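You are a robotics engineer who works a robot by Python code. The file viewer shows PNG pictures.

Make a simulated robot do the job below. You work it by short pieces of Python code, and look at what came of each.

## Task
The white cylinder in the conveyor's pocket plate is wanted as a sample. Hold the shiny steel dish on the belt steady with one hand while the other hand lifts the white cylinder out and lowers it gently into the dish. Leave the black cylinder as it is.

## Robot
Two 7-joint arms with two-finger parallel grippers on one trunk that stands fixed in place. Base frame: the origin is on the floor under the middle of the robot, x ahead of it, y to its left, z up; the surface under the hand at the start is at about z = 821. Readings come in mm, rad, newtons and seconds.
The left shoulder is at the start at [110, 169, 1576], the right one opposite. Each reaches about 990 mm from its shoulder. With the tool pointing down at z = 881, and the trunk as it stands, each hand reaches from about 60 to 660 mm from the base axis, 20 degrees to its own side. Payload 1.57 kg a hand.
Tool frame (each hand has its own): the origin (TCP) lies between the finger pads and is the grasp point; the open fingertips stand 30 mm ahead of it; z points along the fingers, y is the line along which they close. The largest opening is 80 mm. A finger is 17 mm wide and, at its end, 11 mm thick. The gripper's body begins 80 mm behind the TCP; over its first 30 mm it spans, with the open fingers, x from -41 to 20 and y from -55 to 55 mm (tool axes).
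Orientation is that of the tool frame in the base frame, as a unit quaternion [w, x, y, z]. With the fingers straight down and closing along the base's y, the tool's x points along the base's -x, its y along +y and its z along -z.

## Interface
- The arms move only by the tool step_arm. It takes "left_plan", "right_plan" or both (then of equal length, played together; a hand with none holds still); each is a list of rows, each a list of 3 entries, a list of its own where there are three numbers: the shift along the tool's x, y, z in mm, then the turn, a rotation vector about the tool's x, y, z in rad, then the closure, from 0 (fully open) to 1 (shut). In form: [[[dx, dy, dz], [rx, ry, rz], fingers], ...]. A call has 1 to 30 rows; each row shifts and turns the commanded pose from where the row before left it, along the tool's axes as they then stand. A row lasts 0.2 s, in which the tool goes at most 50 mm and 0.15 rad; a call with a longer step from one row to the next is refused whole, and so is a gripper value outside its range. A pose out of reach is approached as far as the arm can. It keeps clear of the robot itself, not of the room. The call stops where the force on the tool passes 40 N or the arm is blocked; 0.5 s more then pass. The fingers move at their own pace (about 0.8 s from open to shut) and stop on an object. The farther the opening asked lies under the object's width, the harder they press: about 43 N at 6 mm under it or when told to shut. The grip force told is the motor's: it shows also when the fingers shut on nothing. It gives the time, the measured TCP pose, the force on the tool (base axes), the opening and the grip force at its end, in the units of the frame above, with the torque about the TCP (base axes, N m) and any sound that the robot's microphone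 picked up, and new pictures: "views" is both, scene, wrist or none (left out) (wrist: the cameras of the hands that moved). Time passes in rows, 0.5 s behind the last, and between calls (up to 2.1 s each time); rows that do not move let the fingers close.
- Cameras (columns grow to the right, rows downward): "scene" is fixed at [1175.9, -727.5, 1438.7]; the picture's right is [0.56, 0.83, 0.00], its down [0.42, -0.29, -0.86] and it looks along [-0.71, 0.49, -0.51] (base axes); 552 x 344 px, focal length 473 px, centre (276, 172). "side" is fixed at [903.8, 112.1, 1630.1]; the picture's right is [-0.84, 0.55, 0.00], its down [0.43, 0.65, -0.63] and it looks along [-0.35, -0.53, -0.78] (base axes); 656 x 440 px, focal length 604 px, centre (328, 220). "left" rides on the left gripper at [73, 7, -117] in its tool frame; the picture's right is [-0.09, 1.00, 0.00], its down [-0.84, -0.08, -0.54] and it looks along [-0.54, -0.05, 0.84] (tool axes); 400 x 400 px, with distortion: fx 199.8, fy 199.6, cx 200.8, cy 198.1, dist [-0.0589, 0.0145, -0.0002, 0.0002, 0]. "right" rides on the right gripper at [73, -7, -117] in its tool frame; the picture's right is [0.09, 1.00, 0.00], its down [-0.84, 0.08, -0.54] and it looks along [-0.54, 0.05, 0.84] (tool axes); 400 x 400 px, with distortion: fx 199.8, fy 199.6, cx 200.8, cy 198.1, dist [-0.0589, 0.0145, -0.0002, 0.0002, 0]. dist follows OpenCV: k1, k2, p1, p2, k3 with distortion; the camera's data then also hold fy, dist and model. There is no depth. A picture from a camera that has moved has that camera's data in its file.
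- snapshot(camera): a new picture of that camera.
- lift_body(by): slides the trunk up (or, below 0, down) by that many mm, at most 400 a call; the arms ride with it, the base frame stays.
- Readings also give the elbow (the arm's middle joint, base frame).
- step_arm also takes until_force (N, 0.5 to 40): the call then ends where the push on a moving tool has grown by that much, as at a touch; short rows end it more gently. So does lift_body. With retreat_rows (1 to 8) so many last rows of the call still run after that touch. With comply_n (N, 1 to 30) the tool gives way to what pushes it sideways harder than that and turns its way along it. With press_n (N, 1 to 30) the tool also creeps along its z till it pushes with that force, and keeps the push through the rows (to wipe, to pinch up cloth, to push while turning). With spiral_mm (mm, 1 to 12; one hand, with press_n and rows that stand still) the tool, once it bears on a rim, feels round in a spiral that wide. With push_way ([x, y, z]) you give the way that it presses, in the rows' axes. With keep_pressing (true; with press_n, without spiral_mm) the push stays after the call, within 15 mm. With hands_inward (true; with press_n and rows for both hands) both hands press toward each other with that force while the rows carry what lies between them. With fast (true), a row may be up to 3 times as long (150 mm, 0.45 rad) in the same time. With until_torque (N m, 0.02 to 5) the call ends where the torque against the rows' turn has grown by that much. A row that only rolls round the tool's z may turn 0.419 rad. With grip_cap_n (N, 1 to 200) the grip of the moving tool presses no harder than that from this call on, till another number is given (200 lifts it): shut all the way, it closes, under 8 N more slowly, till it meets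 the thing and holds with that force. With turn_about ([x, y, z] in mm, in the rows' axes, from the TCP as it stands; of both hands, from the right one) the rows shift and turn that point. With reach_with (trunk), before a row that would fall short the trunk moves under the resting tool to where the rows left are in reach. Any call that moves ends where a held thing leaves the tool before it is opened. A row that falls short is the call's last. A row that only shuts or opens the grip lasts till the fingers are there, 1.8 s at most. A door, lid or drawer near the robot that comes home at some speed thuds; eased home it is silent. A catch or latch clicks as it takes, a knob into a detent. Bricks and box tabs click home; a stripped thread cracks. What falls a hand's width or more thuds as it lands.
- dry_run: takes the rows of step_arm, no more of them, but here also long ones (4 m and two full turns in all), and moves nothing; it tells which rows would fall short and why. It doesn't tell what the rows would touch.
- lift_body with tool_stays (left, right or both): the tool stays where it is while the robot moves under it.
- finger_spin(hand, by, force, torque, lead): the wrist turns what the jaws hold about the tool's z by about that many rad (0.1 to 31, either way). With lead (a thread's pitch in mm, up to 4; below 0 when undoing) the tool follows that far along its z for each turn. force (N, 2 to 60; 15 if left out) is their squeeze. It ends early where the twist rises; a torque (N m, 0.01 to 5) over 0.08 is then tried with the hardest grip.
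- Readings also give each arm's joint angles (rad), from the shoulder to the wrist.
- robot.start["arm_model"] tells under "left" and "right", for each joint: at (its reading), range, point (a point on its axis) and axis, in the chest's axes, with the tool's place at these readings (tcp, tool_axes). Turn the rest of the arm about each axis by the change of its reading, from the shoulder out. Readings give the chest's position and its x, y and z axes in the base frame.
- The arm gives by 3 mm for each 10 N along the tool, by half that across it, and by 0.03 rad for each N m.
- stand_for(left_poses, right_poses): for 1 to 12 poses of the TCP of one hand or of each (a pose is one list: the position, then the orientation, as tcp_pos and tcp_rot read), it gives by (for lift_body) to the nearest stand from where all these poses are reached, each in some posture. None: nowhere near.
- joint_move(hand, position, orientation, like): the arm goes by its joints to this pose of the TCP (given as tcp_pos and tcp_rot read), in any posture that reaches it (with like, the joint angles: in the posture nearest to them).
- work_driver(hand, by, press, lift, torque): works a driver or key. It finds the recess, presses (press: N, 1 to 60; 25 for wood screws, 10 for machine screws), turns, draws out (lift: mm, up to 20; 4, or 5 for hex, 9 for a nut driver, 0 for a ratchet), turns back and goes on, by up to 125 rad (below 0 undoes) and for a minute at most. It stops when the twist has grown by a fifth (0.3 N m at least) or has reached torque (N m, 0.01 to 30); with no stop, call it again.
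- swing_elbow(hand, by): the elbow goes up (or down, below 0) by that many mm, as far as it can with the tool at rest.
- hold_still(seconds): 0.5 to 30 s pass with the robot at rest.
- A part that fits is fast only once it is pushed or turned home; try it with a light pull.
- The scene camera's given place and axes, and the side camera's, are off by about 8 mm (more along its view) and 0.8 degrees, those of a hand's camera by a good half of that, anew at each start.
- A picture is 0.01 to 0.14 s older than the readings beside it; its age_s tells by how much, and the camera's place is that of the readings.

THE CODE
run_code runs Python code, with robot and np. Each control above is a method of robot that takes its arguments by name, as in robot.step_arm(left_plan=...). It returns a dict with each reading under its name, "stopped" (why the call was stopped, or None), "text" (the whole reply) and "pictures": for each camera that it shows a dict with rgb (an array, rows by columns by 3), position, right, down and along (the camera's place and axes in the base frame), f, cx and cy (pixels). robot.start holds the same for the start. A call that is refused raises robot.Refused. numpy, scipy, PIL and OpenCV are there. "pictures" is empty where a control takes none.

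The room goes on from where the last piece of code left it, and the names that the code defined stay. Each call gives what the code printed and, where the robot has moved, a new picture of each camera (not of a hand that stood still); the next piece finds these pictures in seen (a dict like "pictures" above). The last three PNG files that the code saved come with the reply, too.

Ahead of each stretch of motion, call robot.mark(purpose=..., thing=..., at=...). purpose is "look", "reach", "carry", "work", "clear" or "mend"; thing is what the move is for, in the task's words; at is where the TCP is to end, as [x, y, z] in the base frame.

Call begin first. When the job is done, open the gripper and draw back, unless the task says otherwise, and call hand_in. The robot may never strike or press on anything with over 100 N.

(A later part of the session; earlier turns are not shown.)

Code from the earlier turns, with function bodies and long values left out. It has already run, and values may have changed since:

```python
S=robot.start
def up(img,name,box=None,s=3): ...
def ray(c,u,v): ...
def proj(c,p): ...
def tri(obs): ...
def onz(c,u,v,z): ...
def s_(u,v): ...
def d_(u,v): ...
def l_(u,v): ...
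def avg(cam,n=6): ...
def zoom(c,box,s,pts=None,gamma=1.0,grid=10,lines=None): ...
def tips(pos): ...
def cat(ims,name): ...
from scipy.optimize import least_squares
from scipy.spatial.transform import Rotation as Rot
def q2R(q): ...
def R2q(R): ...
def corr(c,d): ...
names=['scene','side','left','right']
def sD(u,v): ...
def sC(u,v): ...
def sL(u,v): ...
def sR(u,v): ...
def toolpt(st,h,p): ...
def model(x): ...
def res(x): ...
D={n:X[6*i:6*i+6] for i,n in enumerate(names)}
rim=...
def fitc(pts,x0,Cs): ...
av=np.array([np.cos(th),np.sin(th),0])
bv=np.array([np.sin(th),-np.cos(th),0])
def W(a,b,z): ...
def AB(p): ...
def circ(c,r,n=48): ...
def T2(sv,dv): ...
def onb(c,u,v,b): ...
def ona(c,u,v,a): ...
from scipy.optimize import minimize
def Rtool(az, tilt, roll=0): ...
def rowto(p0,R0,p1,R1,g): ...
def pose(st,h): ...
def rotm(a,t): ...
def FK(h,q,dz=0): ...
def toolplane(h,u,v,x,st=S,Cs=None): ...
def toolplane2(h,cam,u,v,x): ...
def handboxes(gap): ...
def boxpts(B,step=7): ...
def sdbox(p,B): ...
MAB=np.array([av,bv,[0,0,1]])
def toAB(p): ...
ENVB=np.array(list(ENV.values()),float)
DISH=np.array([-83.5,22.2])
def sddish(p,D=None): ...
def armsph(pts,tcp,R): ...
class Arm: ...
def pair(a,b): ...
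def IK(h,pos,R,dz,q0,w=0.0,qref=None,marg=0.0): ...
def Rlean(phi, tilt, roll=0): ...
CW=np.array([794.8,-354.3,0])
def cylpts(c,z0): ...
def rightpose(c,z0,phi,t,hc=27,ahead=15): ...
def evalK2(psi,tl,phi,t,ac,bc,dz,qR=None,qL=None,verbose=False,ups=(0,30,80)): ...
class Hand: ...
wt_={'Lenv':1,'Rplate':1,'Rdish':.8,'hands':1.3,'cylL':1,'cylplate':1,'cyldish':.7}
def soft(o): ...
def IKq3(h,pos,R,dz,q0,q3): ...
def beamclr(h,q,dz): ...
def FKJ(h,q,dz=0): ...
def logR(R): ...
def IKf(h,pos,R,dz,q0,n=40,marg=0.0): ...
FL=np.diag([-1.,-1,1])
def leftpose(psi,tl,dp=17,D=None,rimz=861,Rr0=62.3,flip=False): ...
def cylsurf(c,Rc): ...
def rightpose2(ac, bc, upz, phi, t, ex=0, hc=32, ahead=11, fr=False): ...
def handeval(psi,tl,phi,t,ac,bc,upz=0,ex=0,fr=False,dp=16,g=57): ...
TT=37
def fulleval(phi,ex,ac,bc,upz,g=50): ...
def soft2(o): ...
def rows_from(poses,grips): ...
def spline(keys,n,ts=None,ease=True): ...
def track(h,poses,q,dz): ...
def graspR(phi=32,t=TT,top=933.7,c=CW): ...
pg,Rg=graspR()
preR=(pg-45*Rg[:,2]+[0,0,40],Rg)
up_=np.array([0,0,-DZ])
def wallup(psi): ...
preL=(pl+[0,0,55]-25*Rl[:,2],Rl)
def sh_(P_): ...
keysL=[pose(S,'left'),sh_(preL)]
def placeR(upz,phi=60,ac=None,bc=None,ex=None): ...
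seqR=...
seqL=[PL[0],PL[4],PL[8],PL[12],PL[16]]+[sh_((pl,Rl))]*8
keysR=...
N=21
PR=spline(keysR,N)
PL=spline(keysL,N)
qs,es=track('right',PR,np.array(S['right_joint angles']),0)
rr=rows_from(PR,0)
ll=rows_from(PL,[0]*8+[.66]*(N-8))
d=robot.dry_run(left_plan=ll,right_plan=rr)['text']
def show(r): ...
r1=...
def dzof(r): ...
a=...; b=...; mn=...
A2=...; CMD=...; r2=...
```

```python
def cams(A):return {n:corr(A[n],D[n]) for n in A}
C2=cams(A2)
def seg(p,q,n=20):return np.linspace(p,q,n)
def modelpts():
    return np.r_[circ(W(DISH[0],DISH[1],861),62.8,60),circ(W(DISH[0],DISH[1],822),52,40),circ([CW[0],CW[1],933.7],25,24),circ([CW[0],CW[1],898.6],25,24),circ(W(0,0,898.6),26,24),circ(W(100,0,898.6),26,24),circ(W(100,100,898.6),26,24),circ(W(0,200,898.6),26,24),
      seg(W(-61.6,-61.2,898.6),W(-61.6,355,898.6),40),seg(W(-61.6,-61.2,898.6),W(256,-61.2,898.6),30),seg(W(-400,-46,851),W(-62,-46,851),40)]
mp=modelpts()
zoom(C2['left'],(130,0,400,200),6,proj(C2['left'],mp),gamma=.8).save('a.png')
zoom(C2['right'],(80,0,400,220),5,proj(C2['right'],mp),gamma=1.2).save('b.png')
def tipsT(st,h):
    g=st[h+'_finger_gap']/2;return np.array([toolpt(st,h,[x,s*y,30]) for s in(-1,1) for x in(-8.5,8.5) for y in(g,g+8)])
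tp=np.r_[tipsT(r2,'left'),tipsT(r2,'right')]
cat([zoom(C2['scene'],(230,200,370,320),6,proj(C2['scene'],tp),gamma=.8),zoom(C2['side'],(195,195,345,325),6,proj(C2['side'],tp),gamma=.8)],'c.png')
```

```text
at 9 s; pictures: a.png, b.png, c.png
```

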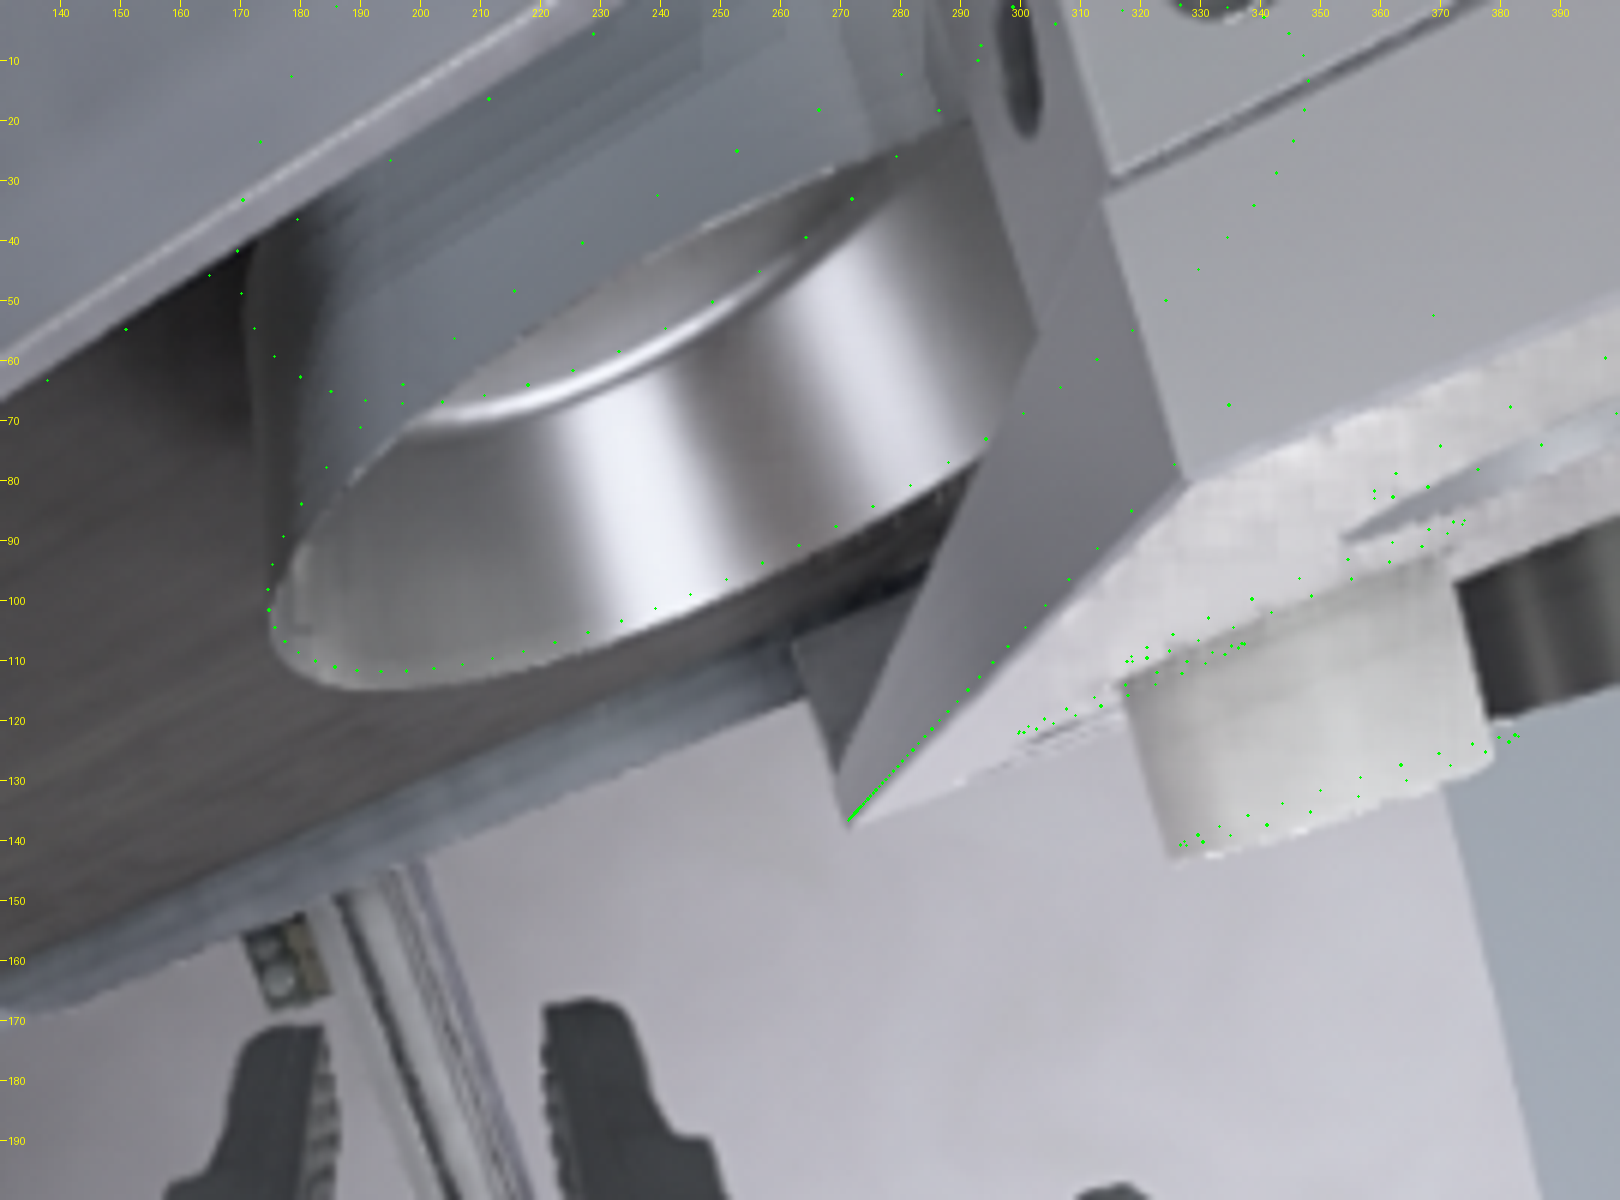

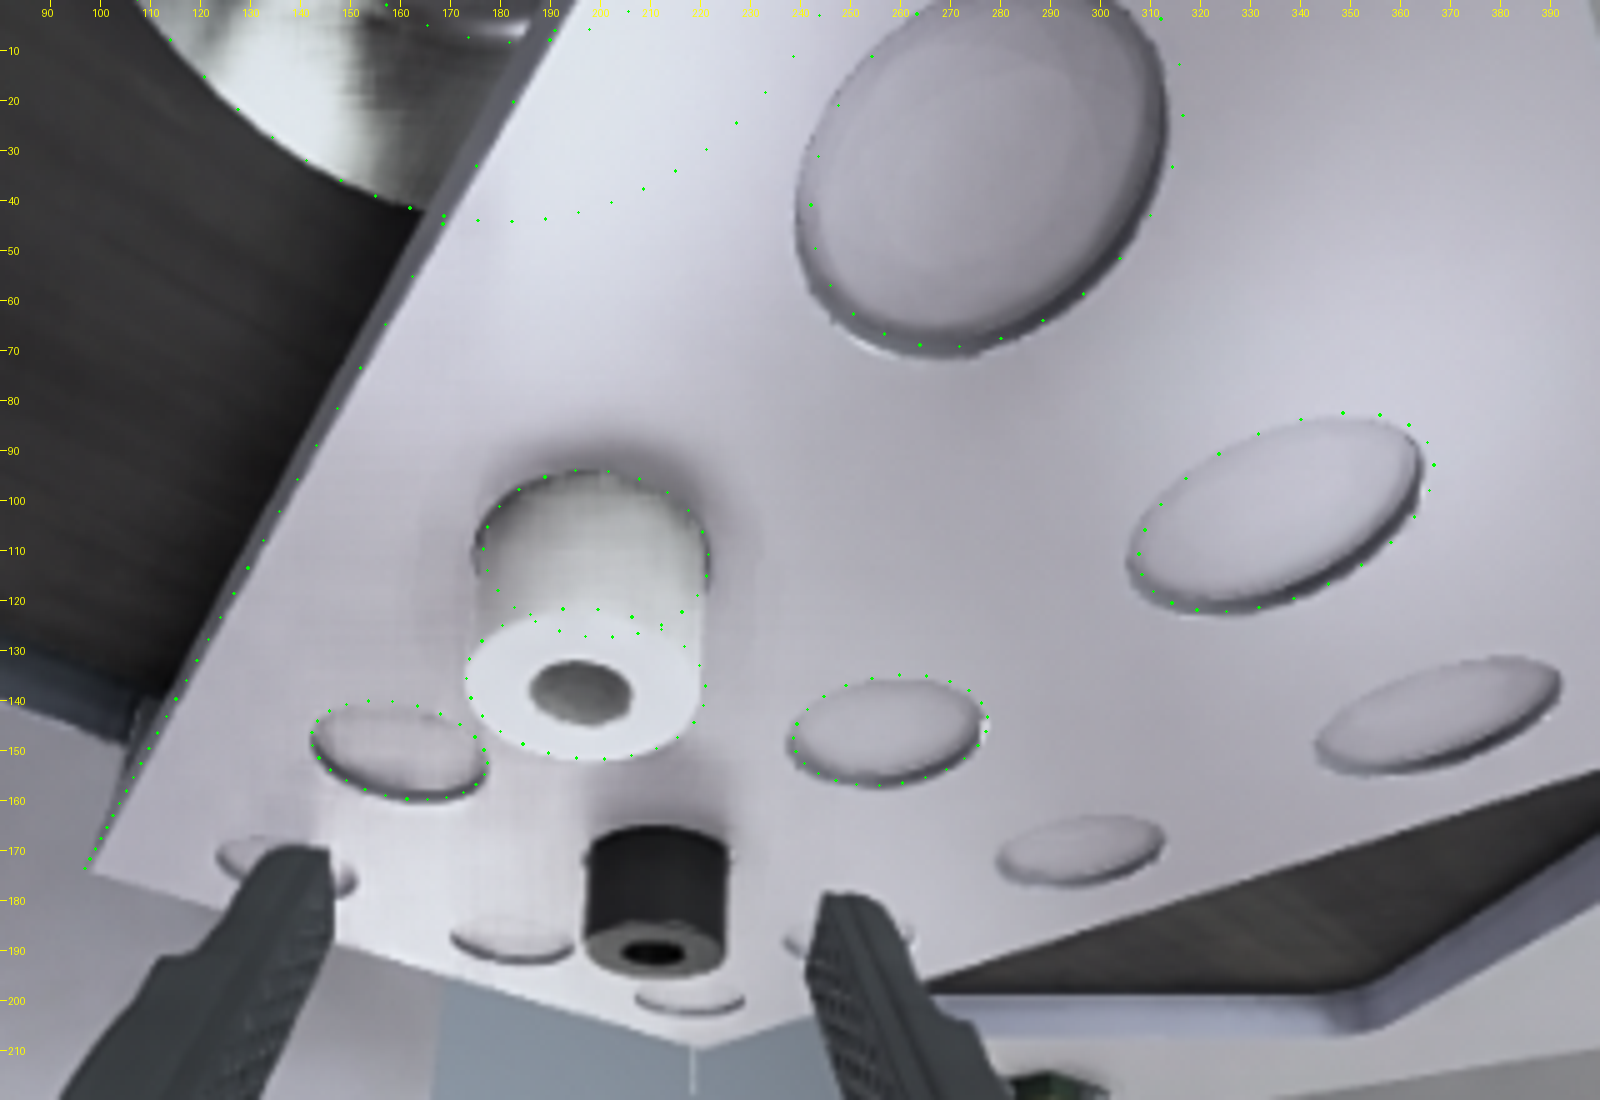

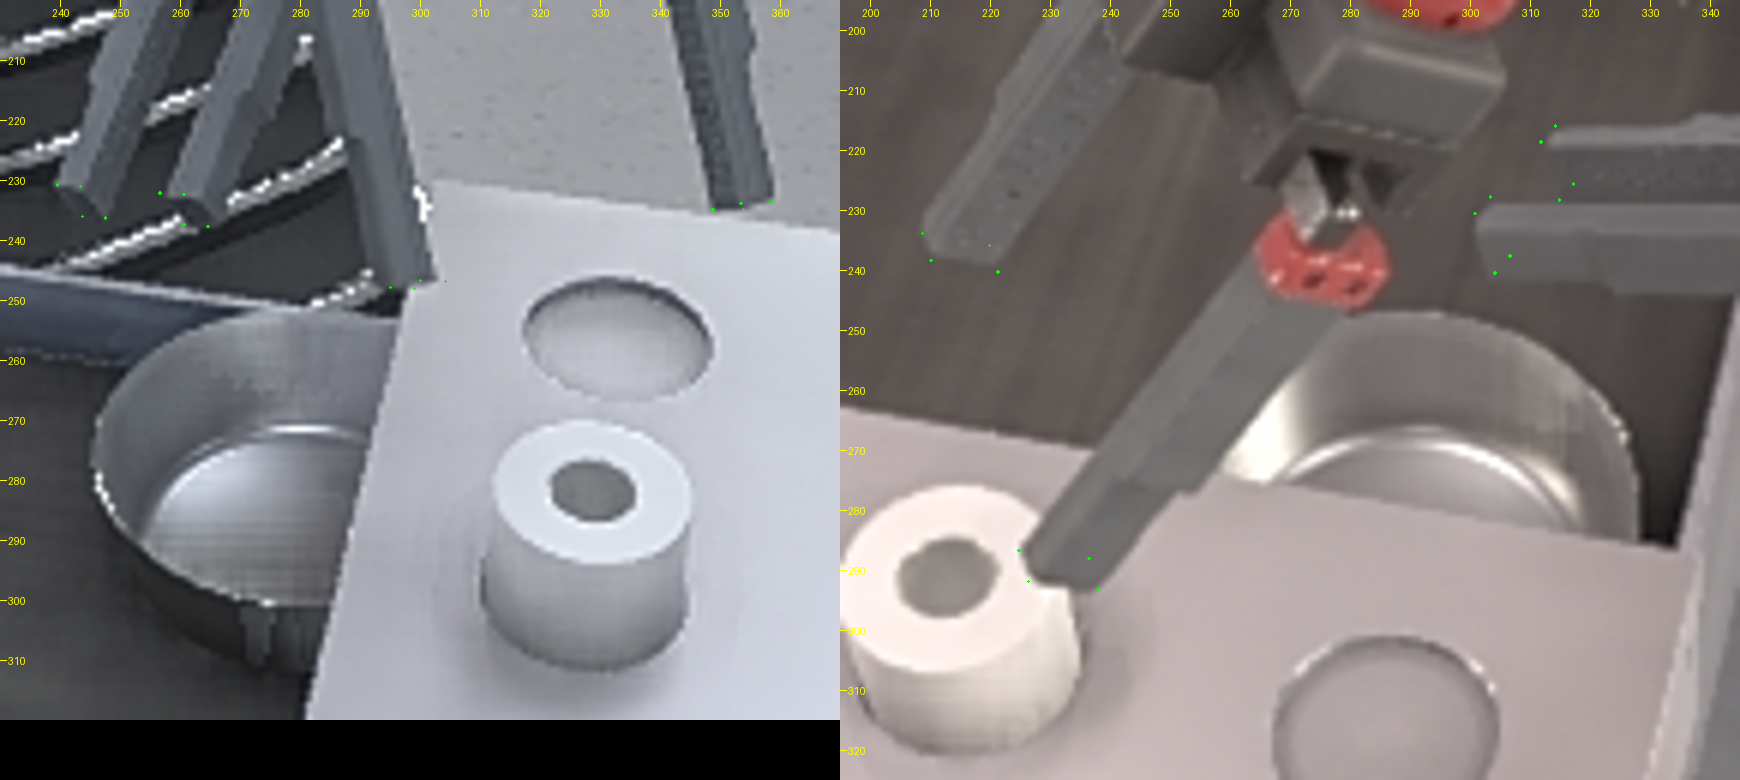

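```python
def sL2(u,v):return ('left',u/6+130,v/6)
rimL=[sL2(*p) for p in[(272,620),(290,665),(330,686),(400,690),(500,677),(600,652),(700,618),(800,572),(900,513),(980,455),(300,545),(350,483),(420,410),(520,338),(620,275),(720,218),(830,168),(960,120)]]
rimR=[('right',u/5+80,v/5) for u,v in[(135,0),(180,65),(250,128),(330,175),(425,212)]]
rimF=[p for p in rim if p[0]!='left']
def d2curve(c,pts3,u,v):
    q=proj(c,pts3);a,b=q,np.roll(q,-1,0);e=b-a;t=np.clip(((np.array([u,v])-a)*e).sum(1)/(e*e).sum(1),0,1);dd=np.array([u,v])-a-t[:,None]*e;i=np.argmin((dd*dd).sum(1))
    return (e[i,0]*dd[i,1]-e[i,1]*dd[i,0])/np.linalg.norm(e[i])
def rfit(x):
    Cs=dict(C2);cl=dict(C2['left']);cl['position']=cl['position']+x[4:7]@MAB;Cs['left']=cl
    cc=circ(W(x[0],x[1],x[2]),x[3],180)
    r=[d2curve(Cs[n],cc,u,v)/(.6 if n in('left','right') else .4) for n,u,v in rimL+rimR+rimF]
    r+=list((proj(cl,W(-61.6,-61.2,898.6))[0]-sL2(1190,483)[1:])/2)+list((proj(cl,W(-61.6,355,898.6))[0]-sL2(847,830)[1:])/1.5)
    q=proj(cl,circ([CW[0],CW[1],933.7],25,90));r+=list((q[q[:,0].argmin()]-sL2(1170,858)[1:])/1.5)+list((q[q[:,0].argmax()]-sL2(1495,760)[1:])/1.5)
    return np.r_[r,x[4:7]/3]
s=least_squares(rfit,[-83.5,22.2,861,62.8,0,0,0]);print(s.x,s.fun.round(1));FX=s.x
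cl=dict(C2['left']);cl['position']=cl['position']+s.x[4:7]@MAB
print('underside',ona(cl,*sL2(1104,200)[1:],-61.6),'rail top',[onb(cl,*sL2(*p)[1:],-46) for p in[(0,400),(250,245),(630,10)]])
# cylinder from the right hand's camera
wt2_=[(u/5+80,v/5) for u,v in[(465,685),(702,690),(585,761),(585,615),(500,735),(670,740),(500,635),(670,640)]]
def cf(x):return [d2curve(C2['right'],circ([x[0],x[1],933.7],x[2],90),u,v) for u,v in wt2_]
s=least_squares(cf,[CW[0],CW[1],25]);print(s.x,s.fun.round(1),AB([s.x[0],s.x[1],0]),AB(CW))
# pocket depth
print(onz(C2['right'],945/5+80,358/5,898.6),onz(C2['right'],945/5+80,327/5,898.6),C2['right']['position'])
```

```text
[-83.857  22.34  861.154  62.684   1.822  -3.196  -2.156] [-0.1 -1.2 -0.9 -0.9 -0.1  1.   2.1  2.   0.5 -1.7  0.6  0.4  1.6  0.4 -0.2  0.1 -0.4 -0.8  0.6  2.7  1.9  0.   0.1 -2.6 -2.2 -1.2  0.1  0.8  0.5
 -1.7  0.2  0.4  0.9  1.2 -0.1 -1.7 -0.7  0.   0.8  0.4  0.  -0.6 -1.6  0.  -1.  -0.2 -0.2 -0.2  0.2  0.4 -0.5  0.6 -1.1 -0.7]
underside [-61.6   -60.296 880.878] rail top [array([-144.755,  -46.   ,  845.911]), array([-117.333,  -46.   ,  846.498]), array([-82.888, -46.   , 846.748])]
[ 795.985 -354.907   24.688] [ 0.3  0.1  0.  -0.1  0.1 -0.5 -0.5  0.4] [  0.444 101.303   0.   ] [  0.031 100.038   0.   ]
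[ 752.23  -285.538  898.6  ] [ 746.396 -286.382  898.6  ] [ 625.063 -316.545 1063.8  ]
at 9 s; pictures: none, as the robot has not moved
```

```python
DISH=np.array([-83.9,22.3]);ENVB[1,5]=847.5;CH=43.
def rightpose2(ac,bc,upz,phi,t,ex=0,hc=34,ahead=11,fr=False):
    R0=Rlean(phi,t);R=Rlean(phi,t+ex);Rc=R@R0.T;g=W(ac,bc,822.5+upz+hc)
    return g-(30-ahead)*R[:,2],(R@FL if fr else R),g-Rc[:,2]*hc,Rc
for phi in(50,55,60,68):
    s=minimize(lambda x:soft(handeval(x[0],min(x[1],68),phi,TT,x[2],x[3],dp=17)),[16,64,-95,27],method='Nelder-Mead',options=dict(maxfev=120,initial_simplex=np.array([16,64,-95,27])+np.r_[np.zeros((1,4)),np.diag([6,4,2,3])]))
    x=s.x;print(phi,x.round(1),{k:round(v) for k,v in handeval(x[0],min(x[1],68),phi,TT,x[2],x[3],dp=17).items()})
for psi,tl in((15,66),(20,64),(24,62)):
    print(psi,tl,{k:round(v) for k,v in handeval(psi,tl,57,TT,-95.5,28,dp=17).items()},leftpose(psi,tl,17)[2])
```

```text
50 [ 25.4  68.6 -95.5  25.3] {'Lenv': 9, 'Rplate': 12, 'Rdish': 7, 'hands': 12, 'cylL': 9, 'cylplate': 9, 'cyldish': 12}
55 [ 20.9  68.7 -95.   25.6] {'Lenv': 12, 'Rplate': 14, 'Rdish': 8, 'hands': 12, 'cylL': 9, 'cylplate': 8, 'cyldish': 12}
60 [ 15.8  69.6 -94.9  26.1] {'Lenv': 14, 'Rplate': 17, 'Rdish': 8, 'hands': 12, 'cylL': 9, 'cylplate': 8, 'cyldish': 12}
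68 [  7.9  70.3 -94.7  26.5] {'Lenv': 18, 'Rplate': 21, 'Rdish': 9, 'hands': 11, 'cylL': 9, 'cylplate': 8, 'cyldish': 12}
15 66 {'Lenv': 16, 'Rplate': 16, 'Rdish': 6, 'hands': 6, 'cylL': 9, 'cylplate': 9, 'cyldish': 11} 5.100307995424508
20 64 {'Lenv': 14, 'Rplate': 16, 'Rdish': 6, 'hands': 11, 'cylL': 10, 'cylplate': 9, 'cyldish': 11} 4.608714564806579
24 62 {'Lenv': 13, 'Rplate': 16, 'Rdish': 6, 'hands': 10, 'cylL': 11, 'cylplate': 9, 'cyldish': 11} 4.21828930029269
at 9 s; pictures: none, as the robot has not moved
```

```python
PSI,TL=20,65
pl,Rl,gp=leftpose(PSI,TL,17,rimz=861.1,Rr0=62.2)
offL=np.array([1.6,-2.5,-1.5])@MAB
tgt=pl-offL;cur=pose(r2,'left')
keys=[cur,(tgt+27*wallup(PSI)-3*Rl[:,2],Rl),(tgt,Rl)]
PLs=spline(keys,9,ts=[0,.55,1])
for p,R in PLs:
    P_=boxpts(handboxes(27),3)@R.T+p+offL;q_=toAB(P_);print(AB(p).round(1),sddish(q_).min().round(1),sdbox(q_,ENVB).min().round(1))
ll=rows_from(PLs,.66);print(robot.dry_run(left_plan=ll)['text'])
robot.mark(purpose='reach',thing='steel dish',at=[float(v) for v in tgt])
r3=robot.step_arm(left_plan=ll,until_force=4);CMD['left']=PLs[-1];show(r3)
A3={k:avg(k,4) for k in ['scene','side','left']};C3=cams(A3)
rimp=circ(W(DISH[0],DISH[1],861.1),62.7,60)
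zoom(C3['left'],(100,60,340,260),5,proj(C3['left'],rimp+0),gamma=.8).save('a.png')
cat([zoom(C3['scene'],(215,215,335,320),7,proj(C3['scene'],rimp),gamma=.7),zoom(C3['side'],(240,215,370,320),7,proj(C3['side'],rimp),gamma=.8)],'c.png')
```

```text
[-138.1  -28.3  933.9] 49.0 57.5
[-140.1  -25.1  928.4] 43.9 56.5
[-142.7  -20.7  920.7] 36.9 55.1
[-145.1  -15.9  911.5] 29.1 48.6
[-146.5  -11.8  901.8] 21.6 39.8
[-145.8   -9.4  892.3] 15.1 32.1
[-144.2   -7.9  883.5] 11.8 26.2
[-142.6   -6.4  876. ] 10.9 21.0
[-141.1   -5.3  870.2] 10.7 16.2
[-140.    -4.6  866.4] 9.0 13.0
every row is in reach
stopped: None
left ab [-140.1   -3.5  864.1] err [-0.2  1.1 -2.3] [-0.005 -0.    -0.003] F [0.1, 0.2, 1.0] T [0.01, 0.05, 0.01] gap 26.9 0.0 q [-0.01, 0.351, -0.438, 0.016, 0.091, -0.056, -0.82]
right ab [ -18.1   64.5 1017.9] err [ 2.3 -2.9  1.1] [-0.001 -0.003 -0.001] F [0.3, -0.4, 0.3] T [-0.01, -0.01, -0.01] gap 80.3 0.1 q [-0.209, 0.346, 0.457, 0.316, 0.574, -0.578, 0.059]
chest [3.4, -2.0, 1244.0] t 13.7 []
at 14 s; pictures: scene, left, side, a.png, c.png
```

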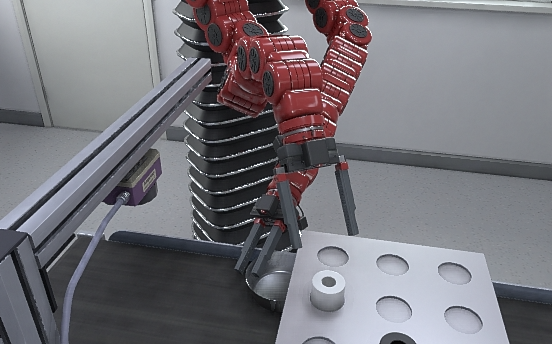

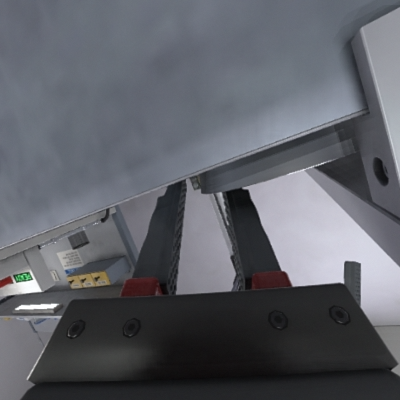

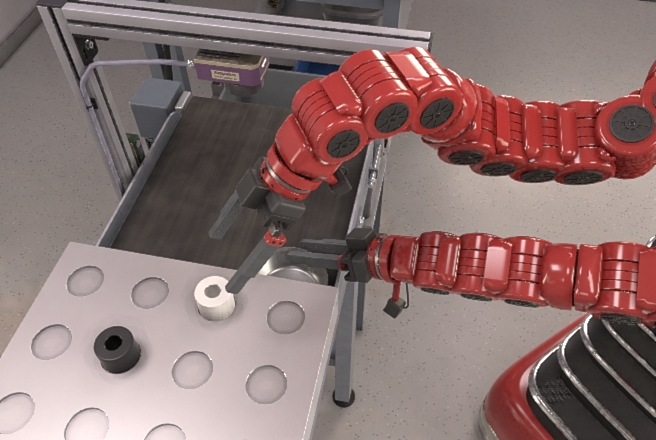

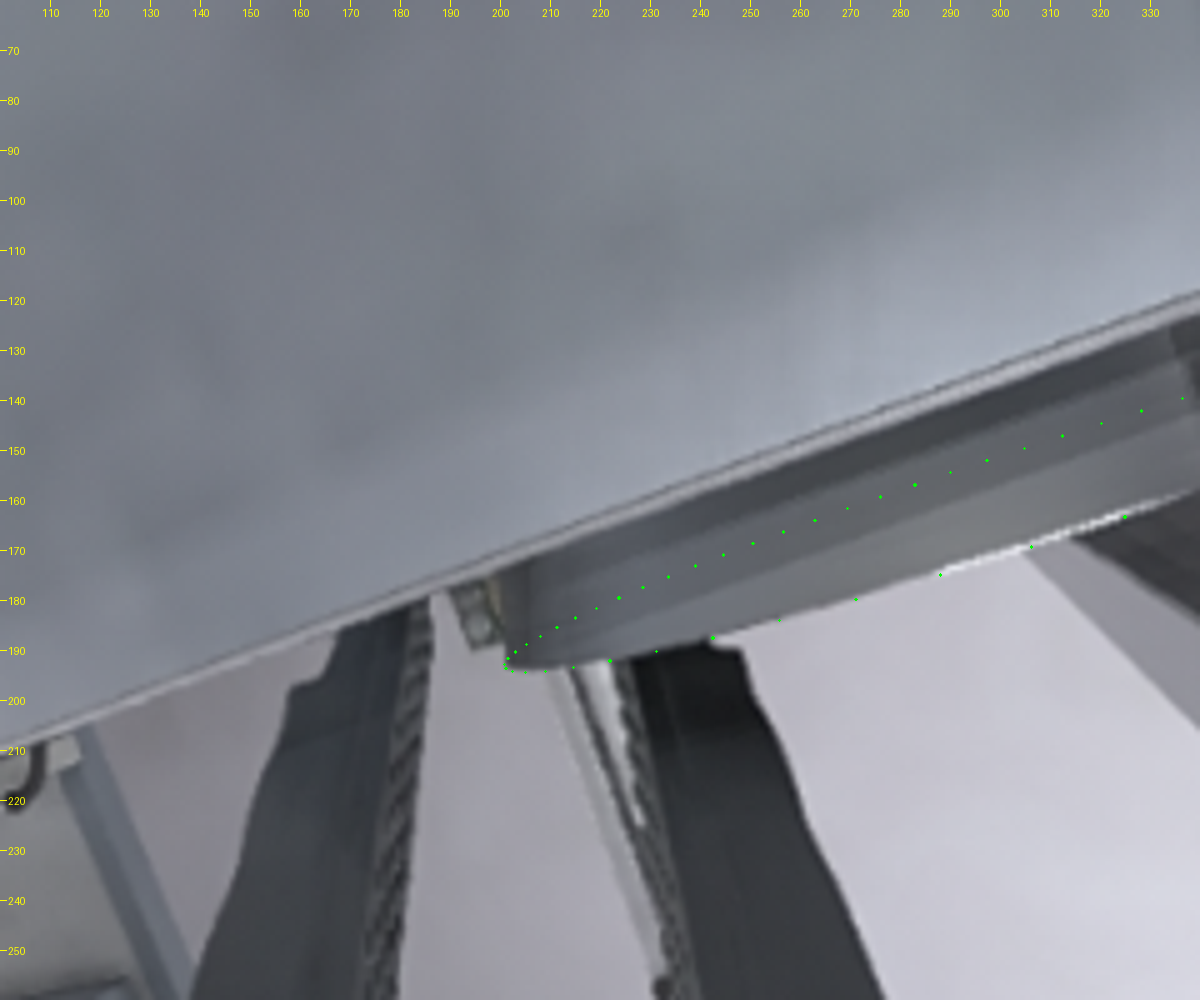

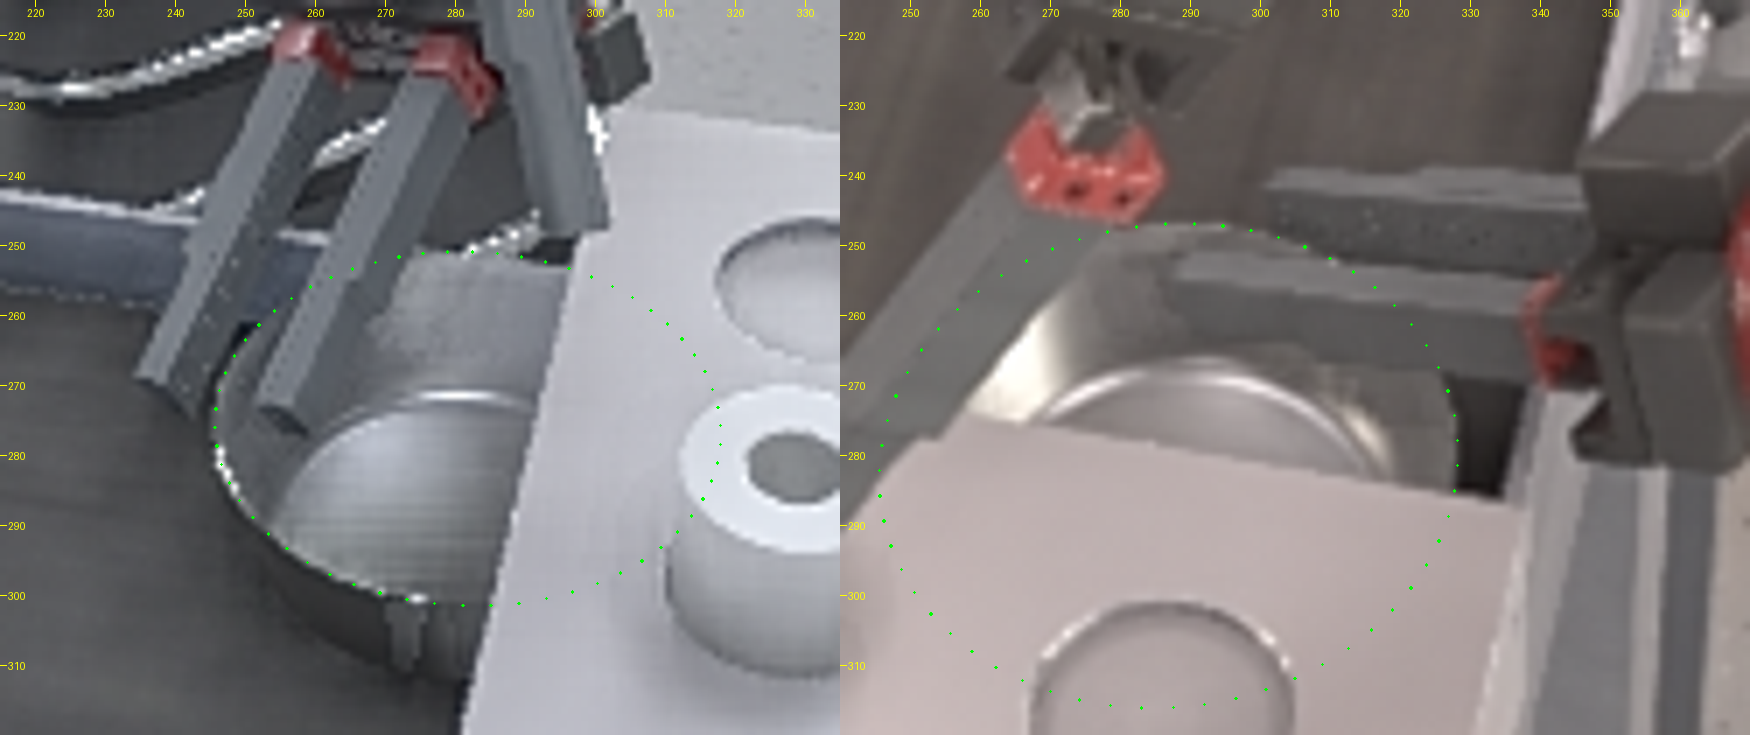

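```python
tp=tipsT(r3,'left')
cat([zoom(C3['scene'],(225,250,275,290),16,proj(C3['scene'],tp),gamma=.6),zoom(C3['side'],(275,230,325,275),16,proj(C3['side'],tp),gamma=.7)],'c.png')
p,R=pose(r3,'left');print(AB(pl),R.T@(pl-p),logR(R.T@Rl))
```

```text
[-138.377   -7.064  864.867] [ 1.082  0.613 -3.852] [-0.002  0.005  0.001]
at 14 s; pictures: c.png
```

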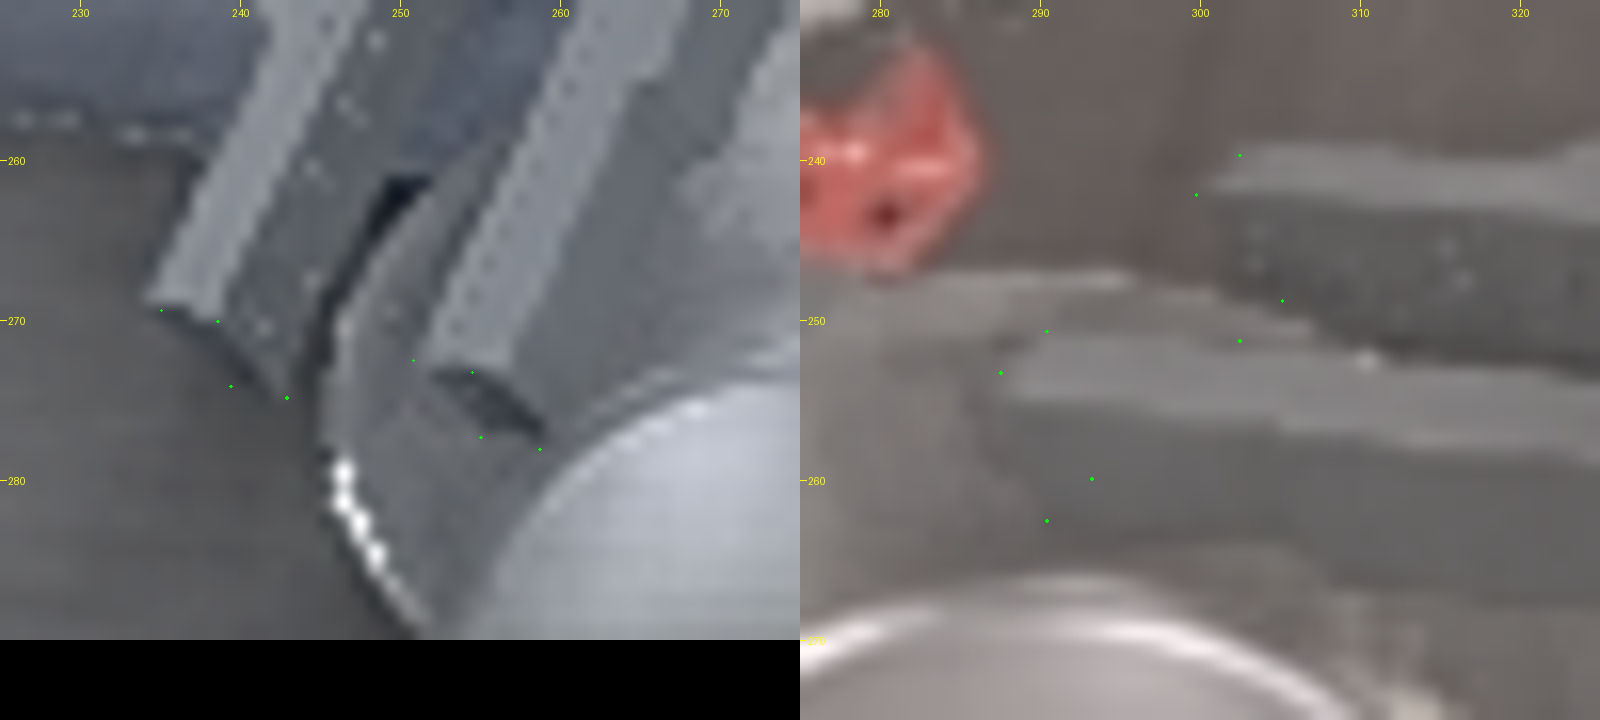

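```python
robot.mark(purpose='work',thing='steel dish (hold steady)',at=[float(v) for v in p+R@[0.5,0,-2]])
r4=robot.step_arm(left_plan=[[[0.5,0,-2],[0,0,0],.85],[[0,0,0],[0,0,0],1.0],[[0,0,0],[0,0,0],1.0],[[0,0,0],[0,0,0],1.0]],grip_cap_n=12)
CMD['left']=(p+R@[0.5,0,-2],R);show(r4);print(r4['text'][:400])
A4={k:avg(k,4) for k in ['scene','side','left','right']};C4=cams(A4)
cat([zoom(C4['left'],(130,120,340,260),4,proj(C4['left'],rimp),gamma=.8),zoom(C4['right'],(90,0,240,170),5,proj(C4['right'],np.r_[rimp,circ([CW[0],CW[1],933.7],25,24)]))],'a.png')
cat([zoom(C4['scene'],(215,215,335,320),7,proj(C4['scene'],rimp),gamma=.7),zoom(C4['side'],(240,215,370,320),7,proj(C4['side'],rimp),gamma=.8)],'c.png')
```

```text
stopped: None
left ab [-139.3   -5.5  864.9] err [ 0.2 -0.   0.4] [0.003 0.001 0.002] F [-0.3, -0.5, 2.1] T [-0.04, 0.05, -0.04] gap 6.6 19.5 q [-0.021, 0.326, -0.431, 0.045, 0.068, -0.079, -0.846]
right ab [ -18.5   64.6 1017.8] err [ 1.9 -2.8  1. ] [-0.001 -0.003 -0.001] F [0.2, -0.8, -0.2] T [-0.01, -0.01, -0.05] gap 80.3 0.2 q [-0.209, 0.344, 0.457, 0.316, 0.574, -0.578, 0.061]
chest [3.4, -1.5, 1245.8] t 15.8 []
t: 15.8
left_tcp_pos: [621.6, -377.7, 864.9]
left_tcp_rot: [0.509, 0.51, 0.666, -0.194]
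left_wrist_force: [-0.3, -0.5, 2.1]
left_mean force: [0.17, -1.77, 2.11]
left_wrist_torque: [-0.04, 0.05, -0.04]
left_finger_gap: 6.6
left_finger_force: 19.5
left_joint angles: [-0.021, 0.326, -0.431, 0.045, 0.068, -0.079, -0.846]
left_elbow: [384.1, -34.9, 1012.9]
right_tcp_pos: [756.7, -342.2, 1017.8]
right_t
at 16 s; pictures: scene, left, side, a.png, c.png
```

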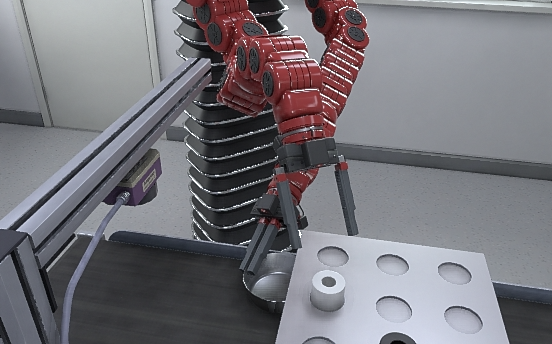

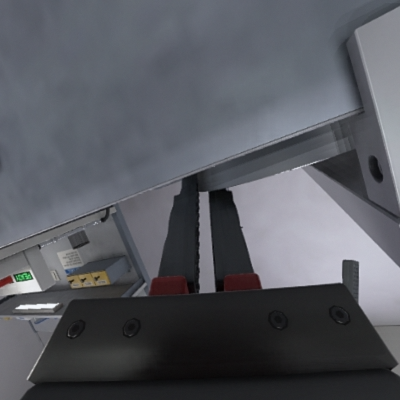

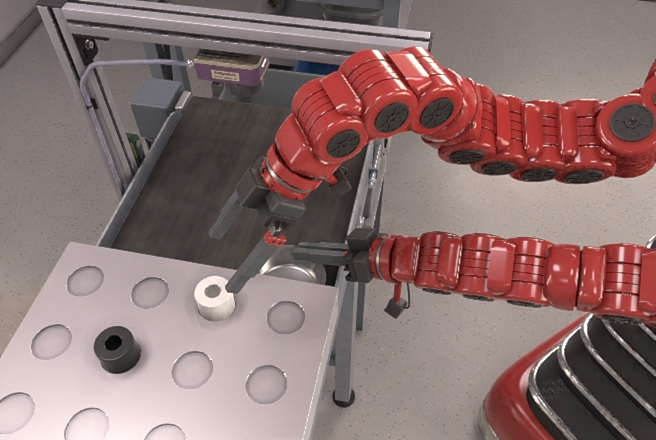

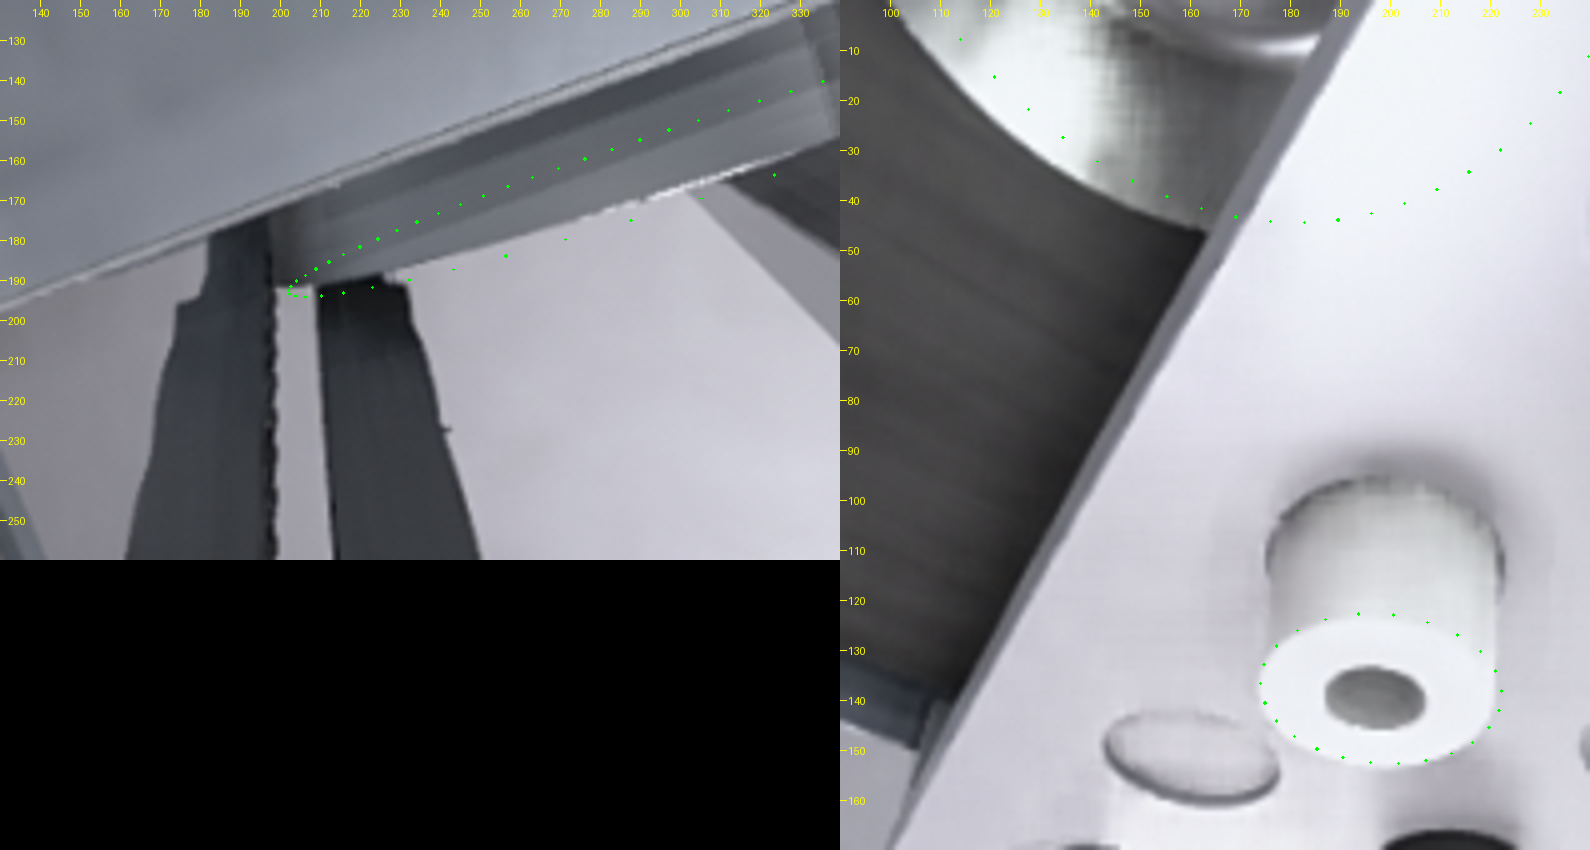

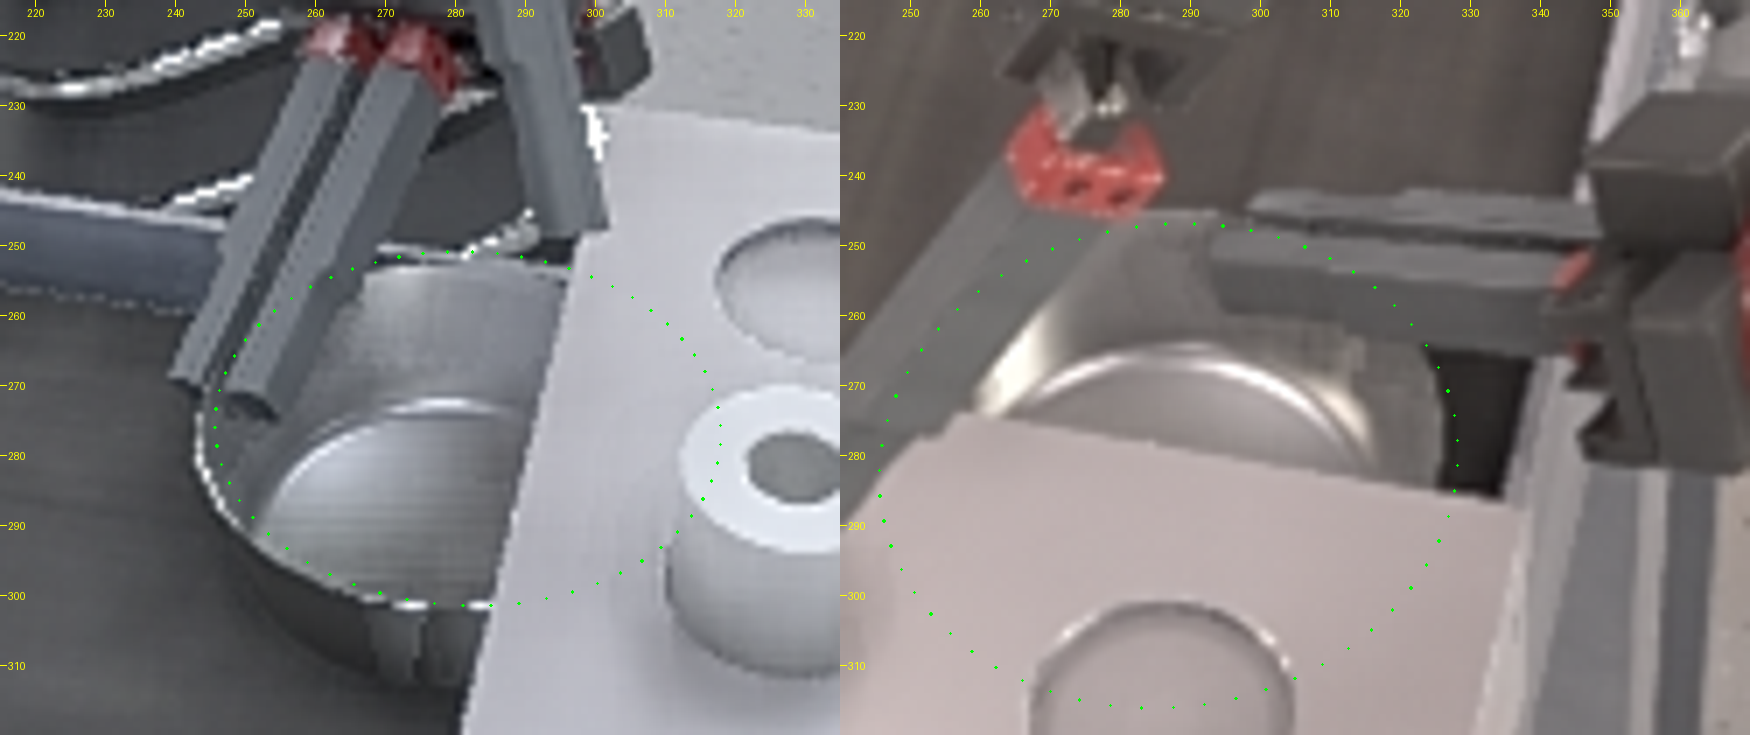

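```python
ob=[('right',(u-840)/5+90,v/5) for u,v in[(905,25),(960,90),(1040,155),(1120,202),(1205,232)]]
ob+=[('scene',u/7+215,v/7+215) for u,v in[(195,450),(218,502),(268,551),(340,589),(410,606),(480,607),(370,268),(450,261),(520,270),(565,281)]]
ob+=[('side',(u-840)/7+240,v/7+215) for u,v in[(1140,211),(1200,209),(1240,214),(1422,345),(1440,395),(1443,440),(1438,490)]]
ob+=[('left',u/4+130,v/4+120) for u,v in[(275,288),(310,286),(400,270),(500,241),(600,213),(700,184),(830,139)]]
def rimc(x):return circ([0,0,0],62.7,180)@Rot.from_rotvec(x[3]*av+x[4]*bv).as_matrix().T+W(*x[:3])
s=least_squares(lambda x:[d2curve(C4[n],rimc(x),u,v) for n,u,v in ob],[-88,26,861,0,0]);print(s.x,s.fun.round(1))
rc=toAB(rimc(s.x));print('rim z range',rc[:,2].min(),rc[:,2].max(),rc[rc[:,2].argmax()])
DISH=s.x[:2].copy()
pL,RL=pose(r4,'left');pL=pL+np.array([.5,-1.2,0])@MAB
LA=Arm('left',r4['left_joint angles'],dzof(r4),7,(pL,RL))
def ev(phi,ac,bc,upz=0,ex=0,g=57,t=None):
    pr,Rr_,cb,Rc=rightpose2(ac,bc,upz,phi,t or TT,ex);b=Hand(pr,Rr_,g);a=Hand(pL,RL,7);pb=toAB(b.P);o={}
    o['Rplate']=sdbox(pb,ENVB[[1,2]]).min();o['Rdish']=sddish(pb).min();o['hands']=min(a.sd(b.P).min(),b.sd(a.P).min(),(a.sd(b.c)-b.r).min())
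    cp=cylsurf(cb,Rc);o['cylL']=a.sd(cp).min();cq=toAB(cp);o['cylplate']=sdbox(cq,ENVB[2:3]).min() if upz>0 else -61.6-ac-25
    o['cyldish']=49-np.hypot(ac-DISH[0],bc-DISH[1])-25 if upz==0 else sddish(cq).min();return o
def soft3(o):
    v=np.array([o[k]/wt_[k] for k in o]);return np.log(np.exp(-v/1.5).sum())*1.5
for phi in(50,55,60,65):
    s=minimize(lambda x:soft3(ev(phi,*x)),[-96,30],method='Nelder-Mead',options=dict(maxfev=60,initial_simplex=[[-96,30],[-94,30],[-96,33]]));print(phi,s.x.round(1),{k:round(v,1) for k,v in ev(phi,*s.x).items()})
```

```text
[-87.831  26.192 861.854  -0.03    0.016] [ 0.   0.3 -0.2 -0.1  0.4  0.3 -0.1 -0.3 -0.   0.2  0.2  0.4  0.3  0.1  0.3 -0.5 -0.   0.2  0.2  0.1 -0.2  0.1 -0.1  0.5 -0.5  0.1 -0.  -0.3  0.5]
rim z range 859.719091986199 863.9883469033376 [-57.291  80.911 863.988]
50 [-95.7  34.8] {'Rplate': np.float64(12.5), 'Rdish': np.float64(6.0), 'hands': np.float64(9.3), 'cylL': np.float64(11.4), 'cylplate': np.float64(9.1), 'cyldish': np.float64(12.4)}
55 [-95.9  32.2] {'Rplate': np.float64(15.2), 'Rdish': np.float64(7.9), 'hands': np.float64(13.3), 'cylL': np.float64(9.9), 'cylplate': np.float64(9.3), 'cyldish': np.float64(13.9)}
60 [-95.4  32.7] {'Rplate': np.float64(17.1), 'Rdish': np.float64(8.1), 'hands': np.float64(11.6), 'cylL': np.float64(10.6), 'cylplate': np.float64(8.8), 'cyldish': np.float64(14.0)}
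65 [-94.7  34.1] {'Rplate': np.float64(19.1), 'Rdish': np.float64(7.5), 'hands': np.float64(10.0), 'cylL': np.float64(11.9), 'cylplate': np.float64(8.1), 'cyldish': np.float64(13.6)}
at 16 s; pictures: none, as the robot has not moved
```

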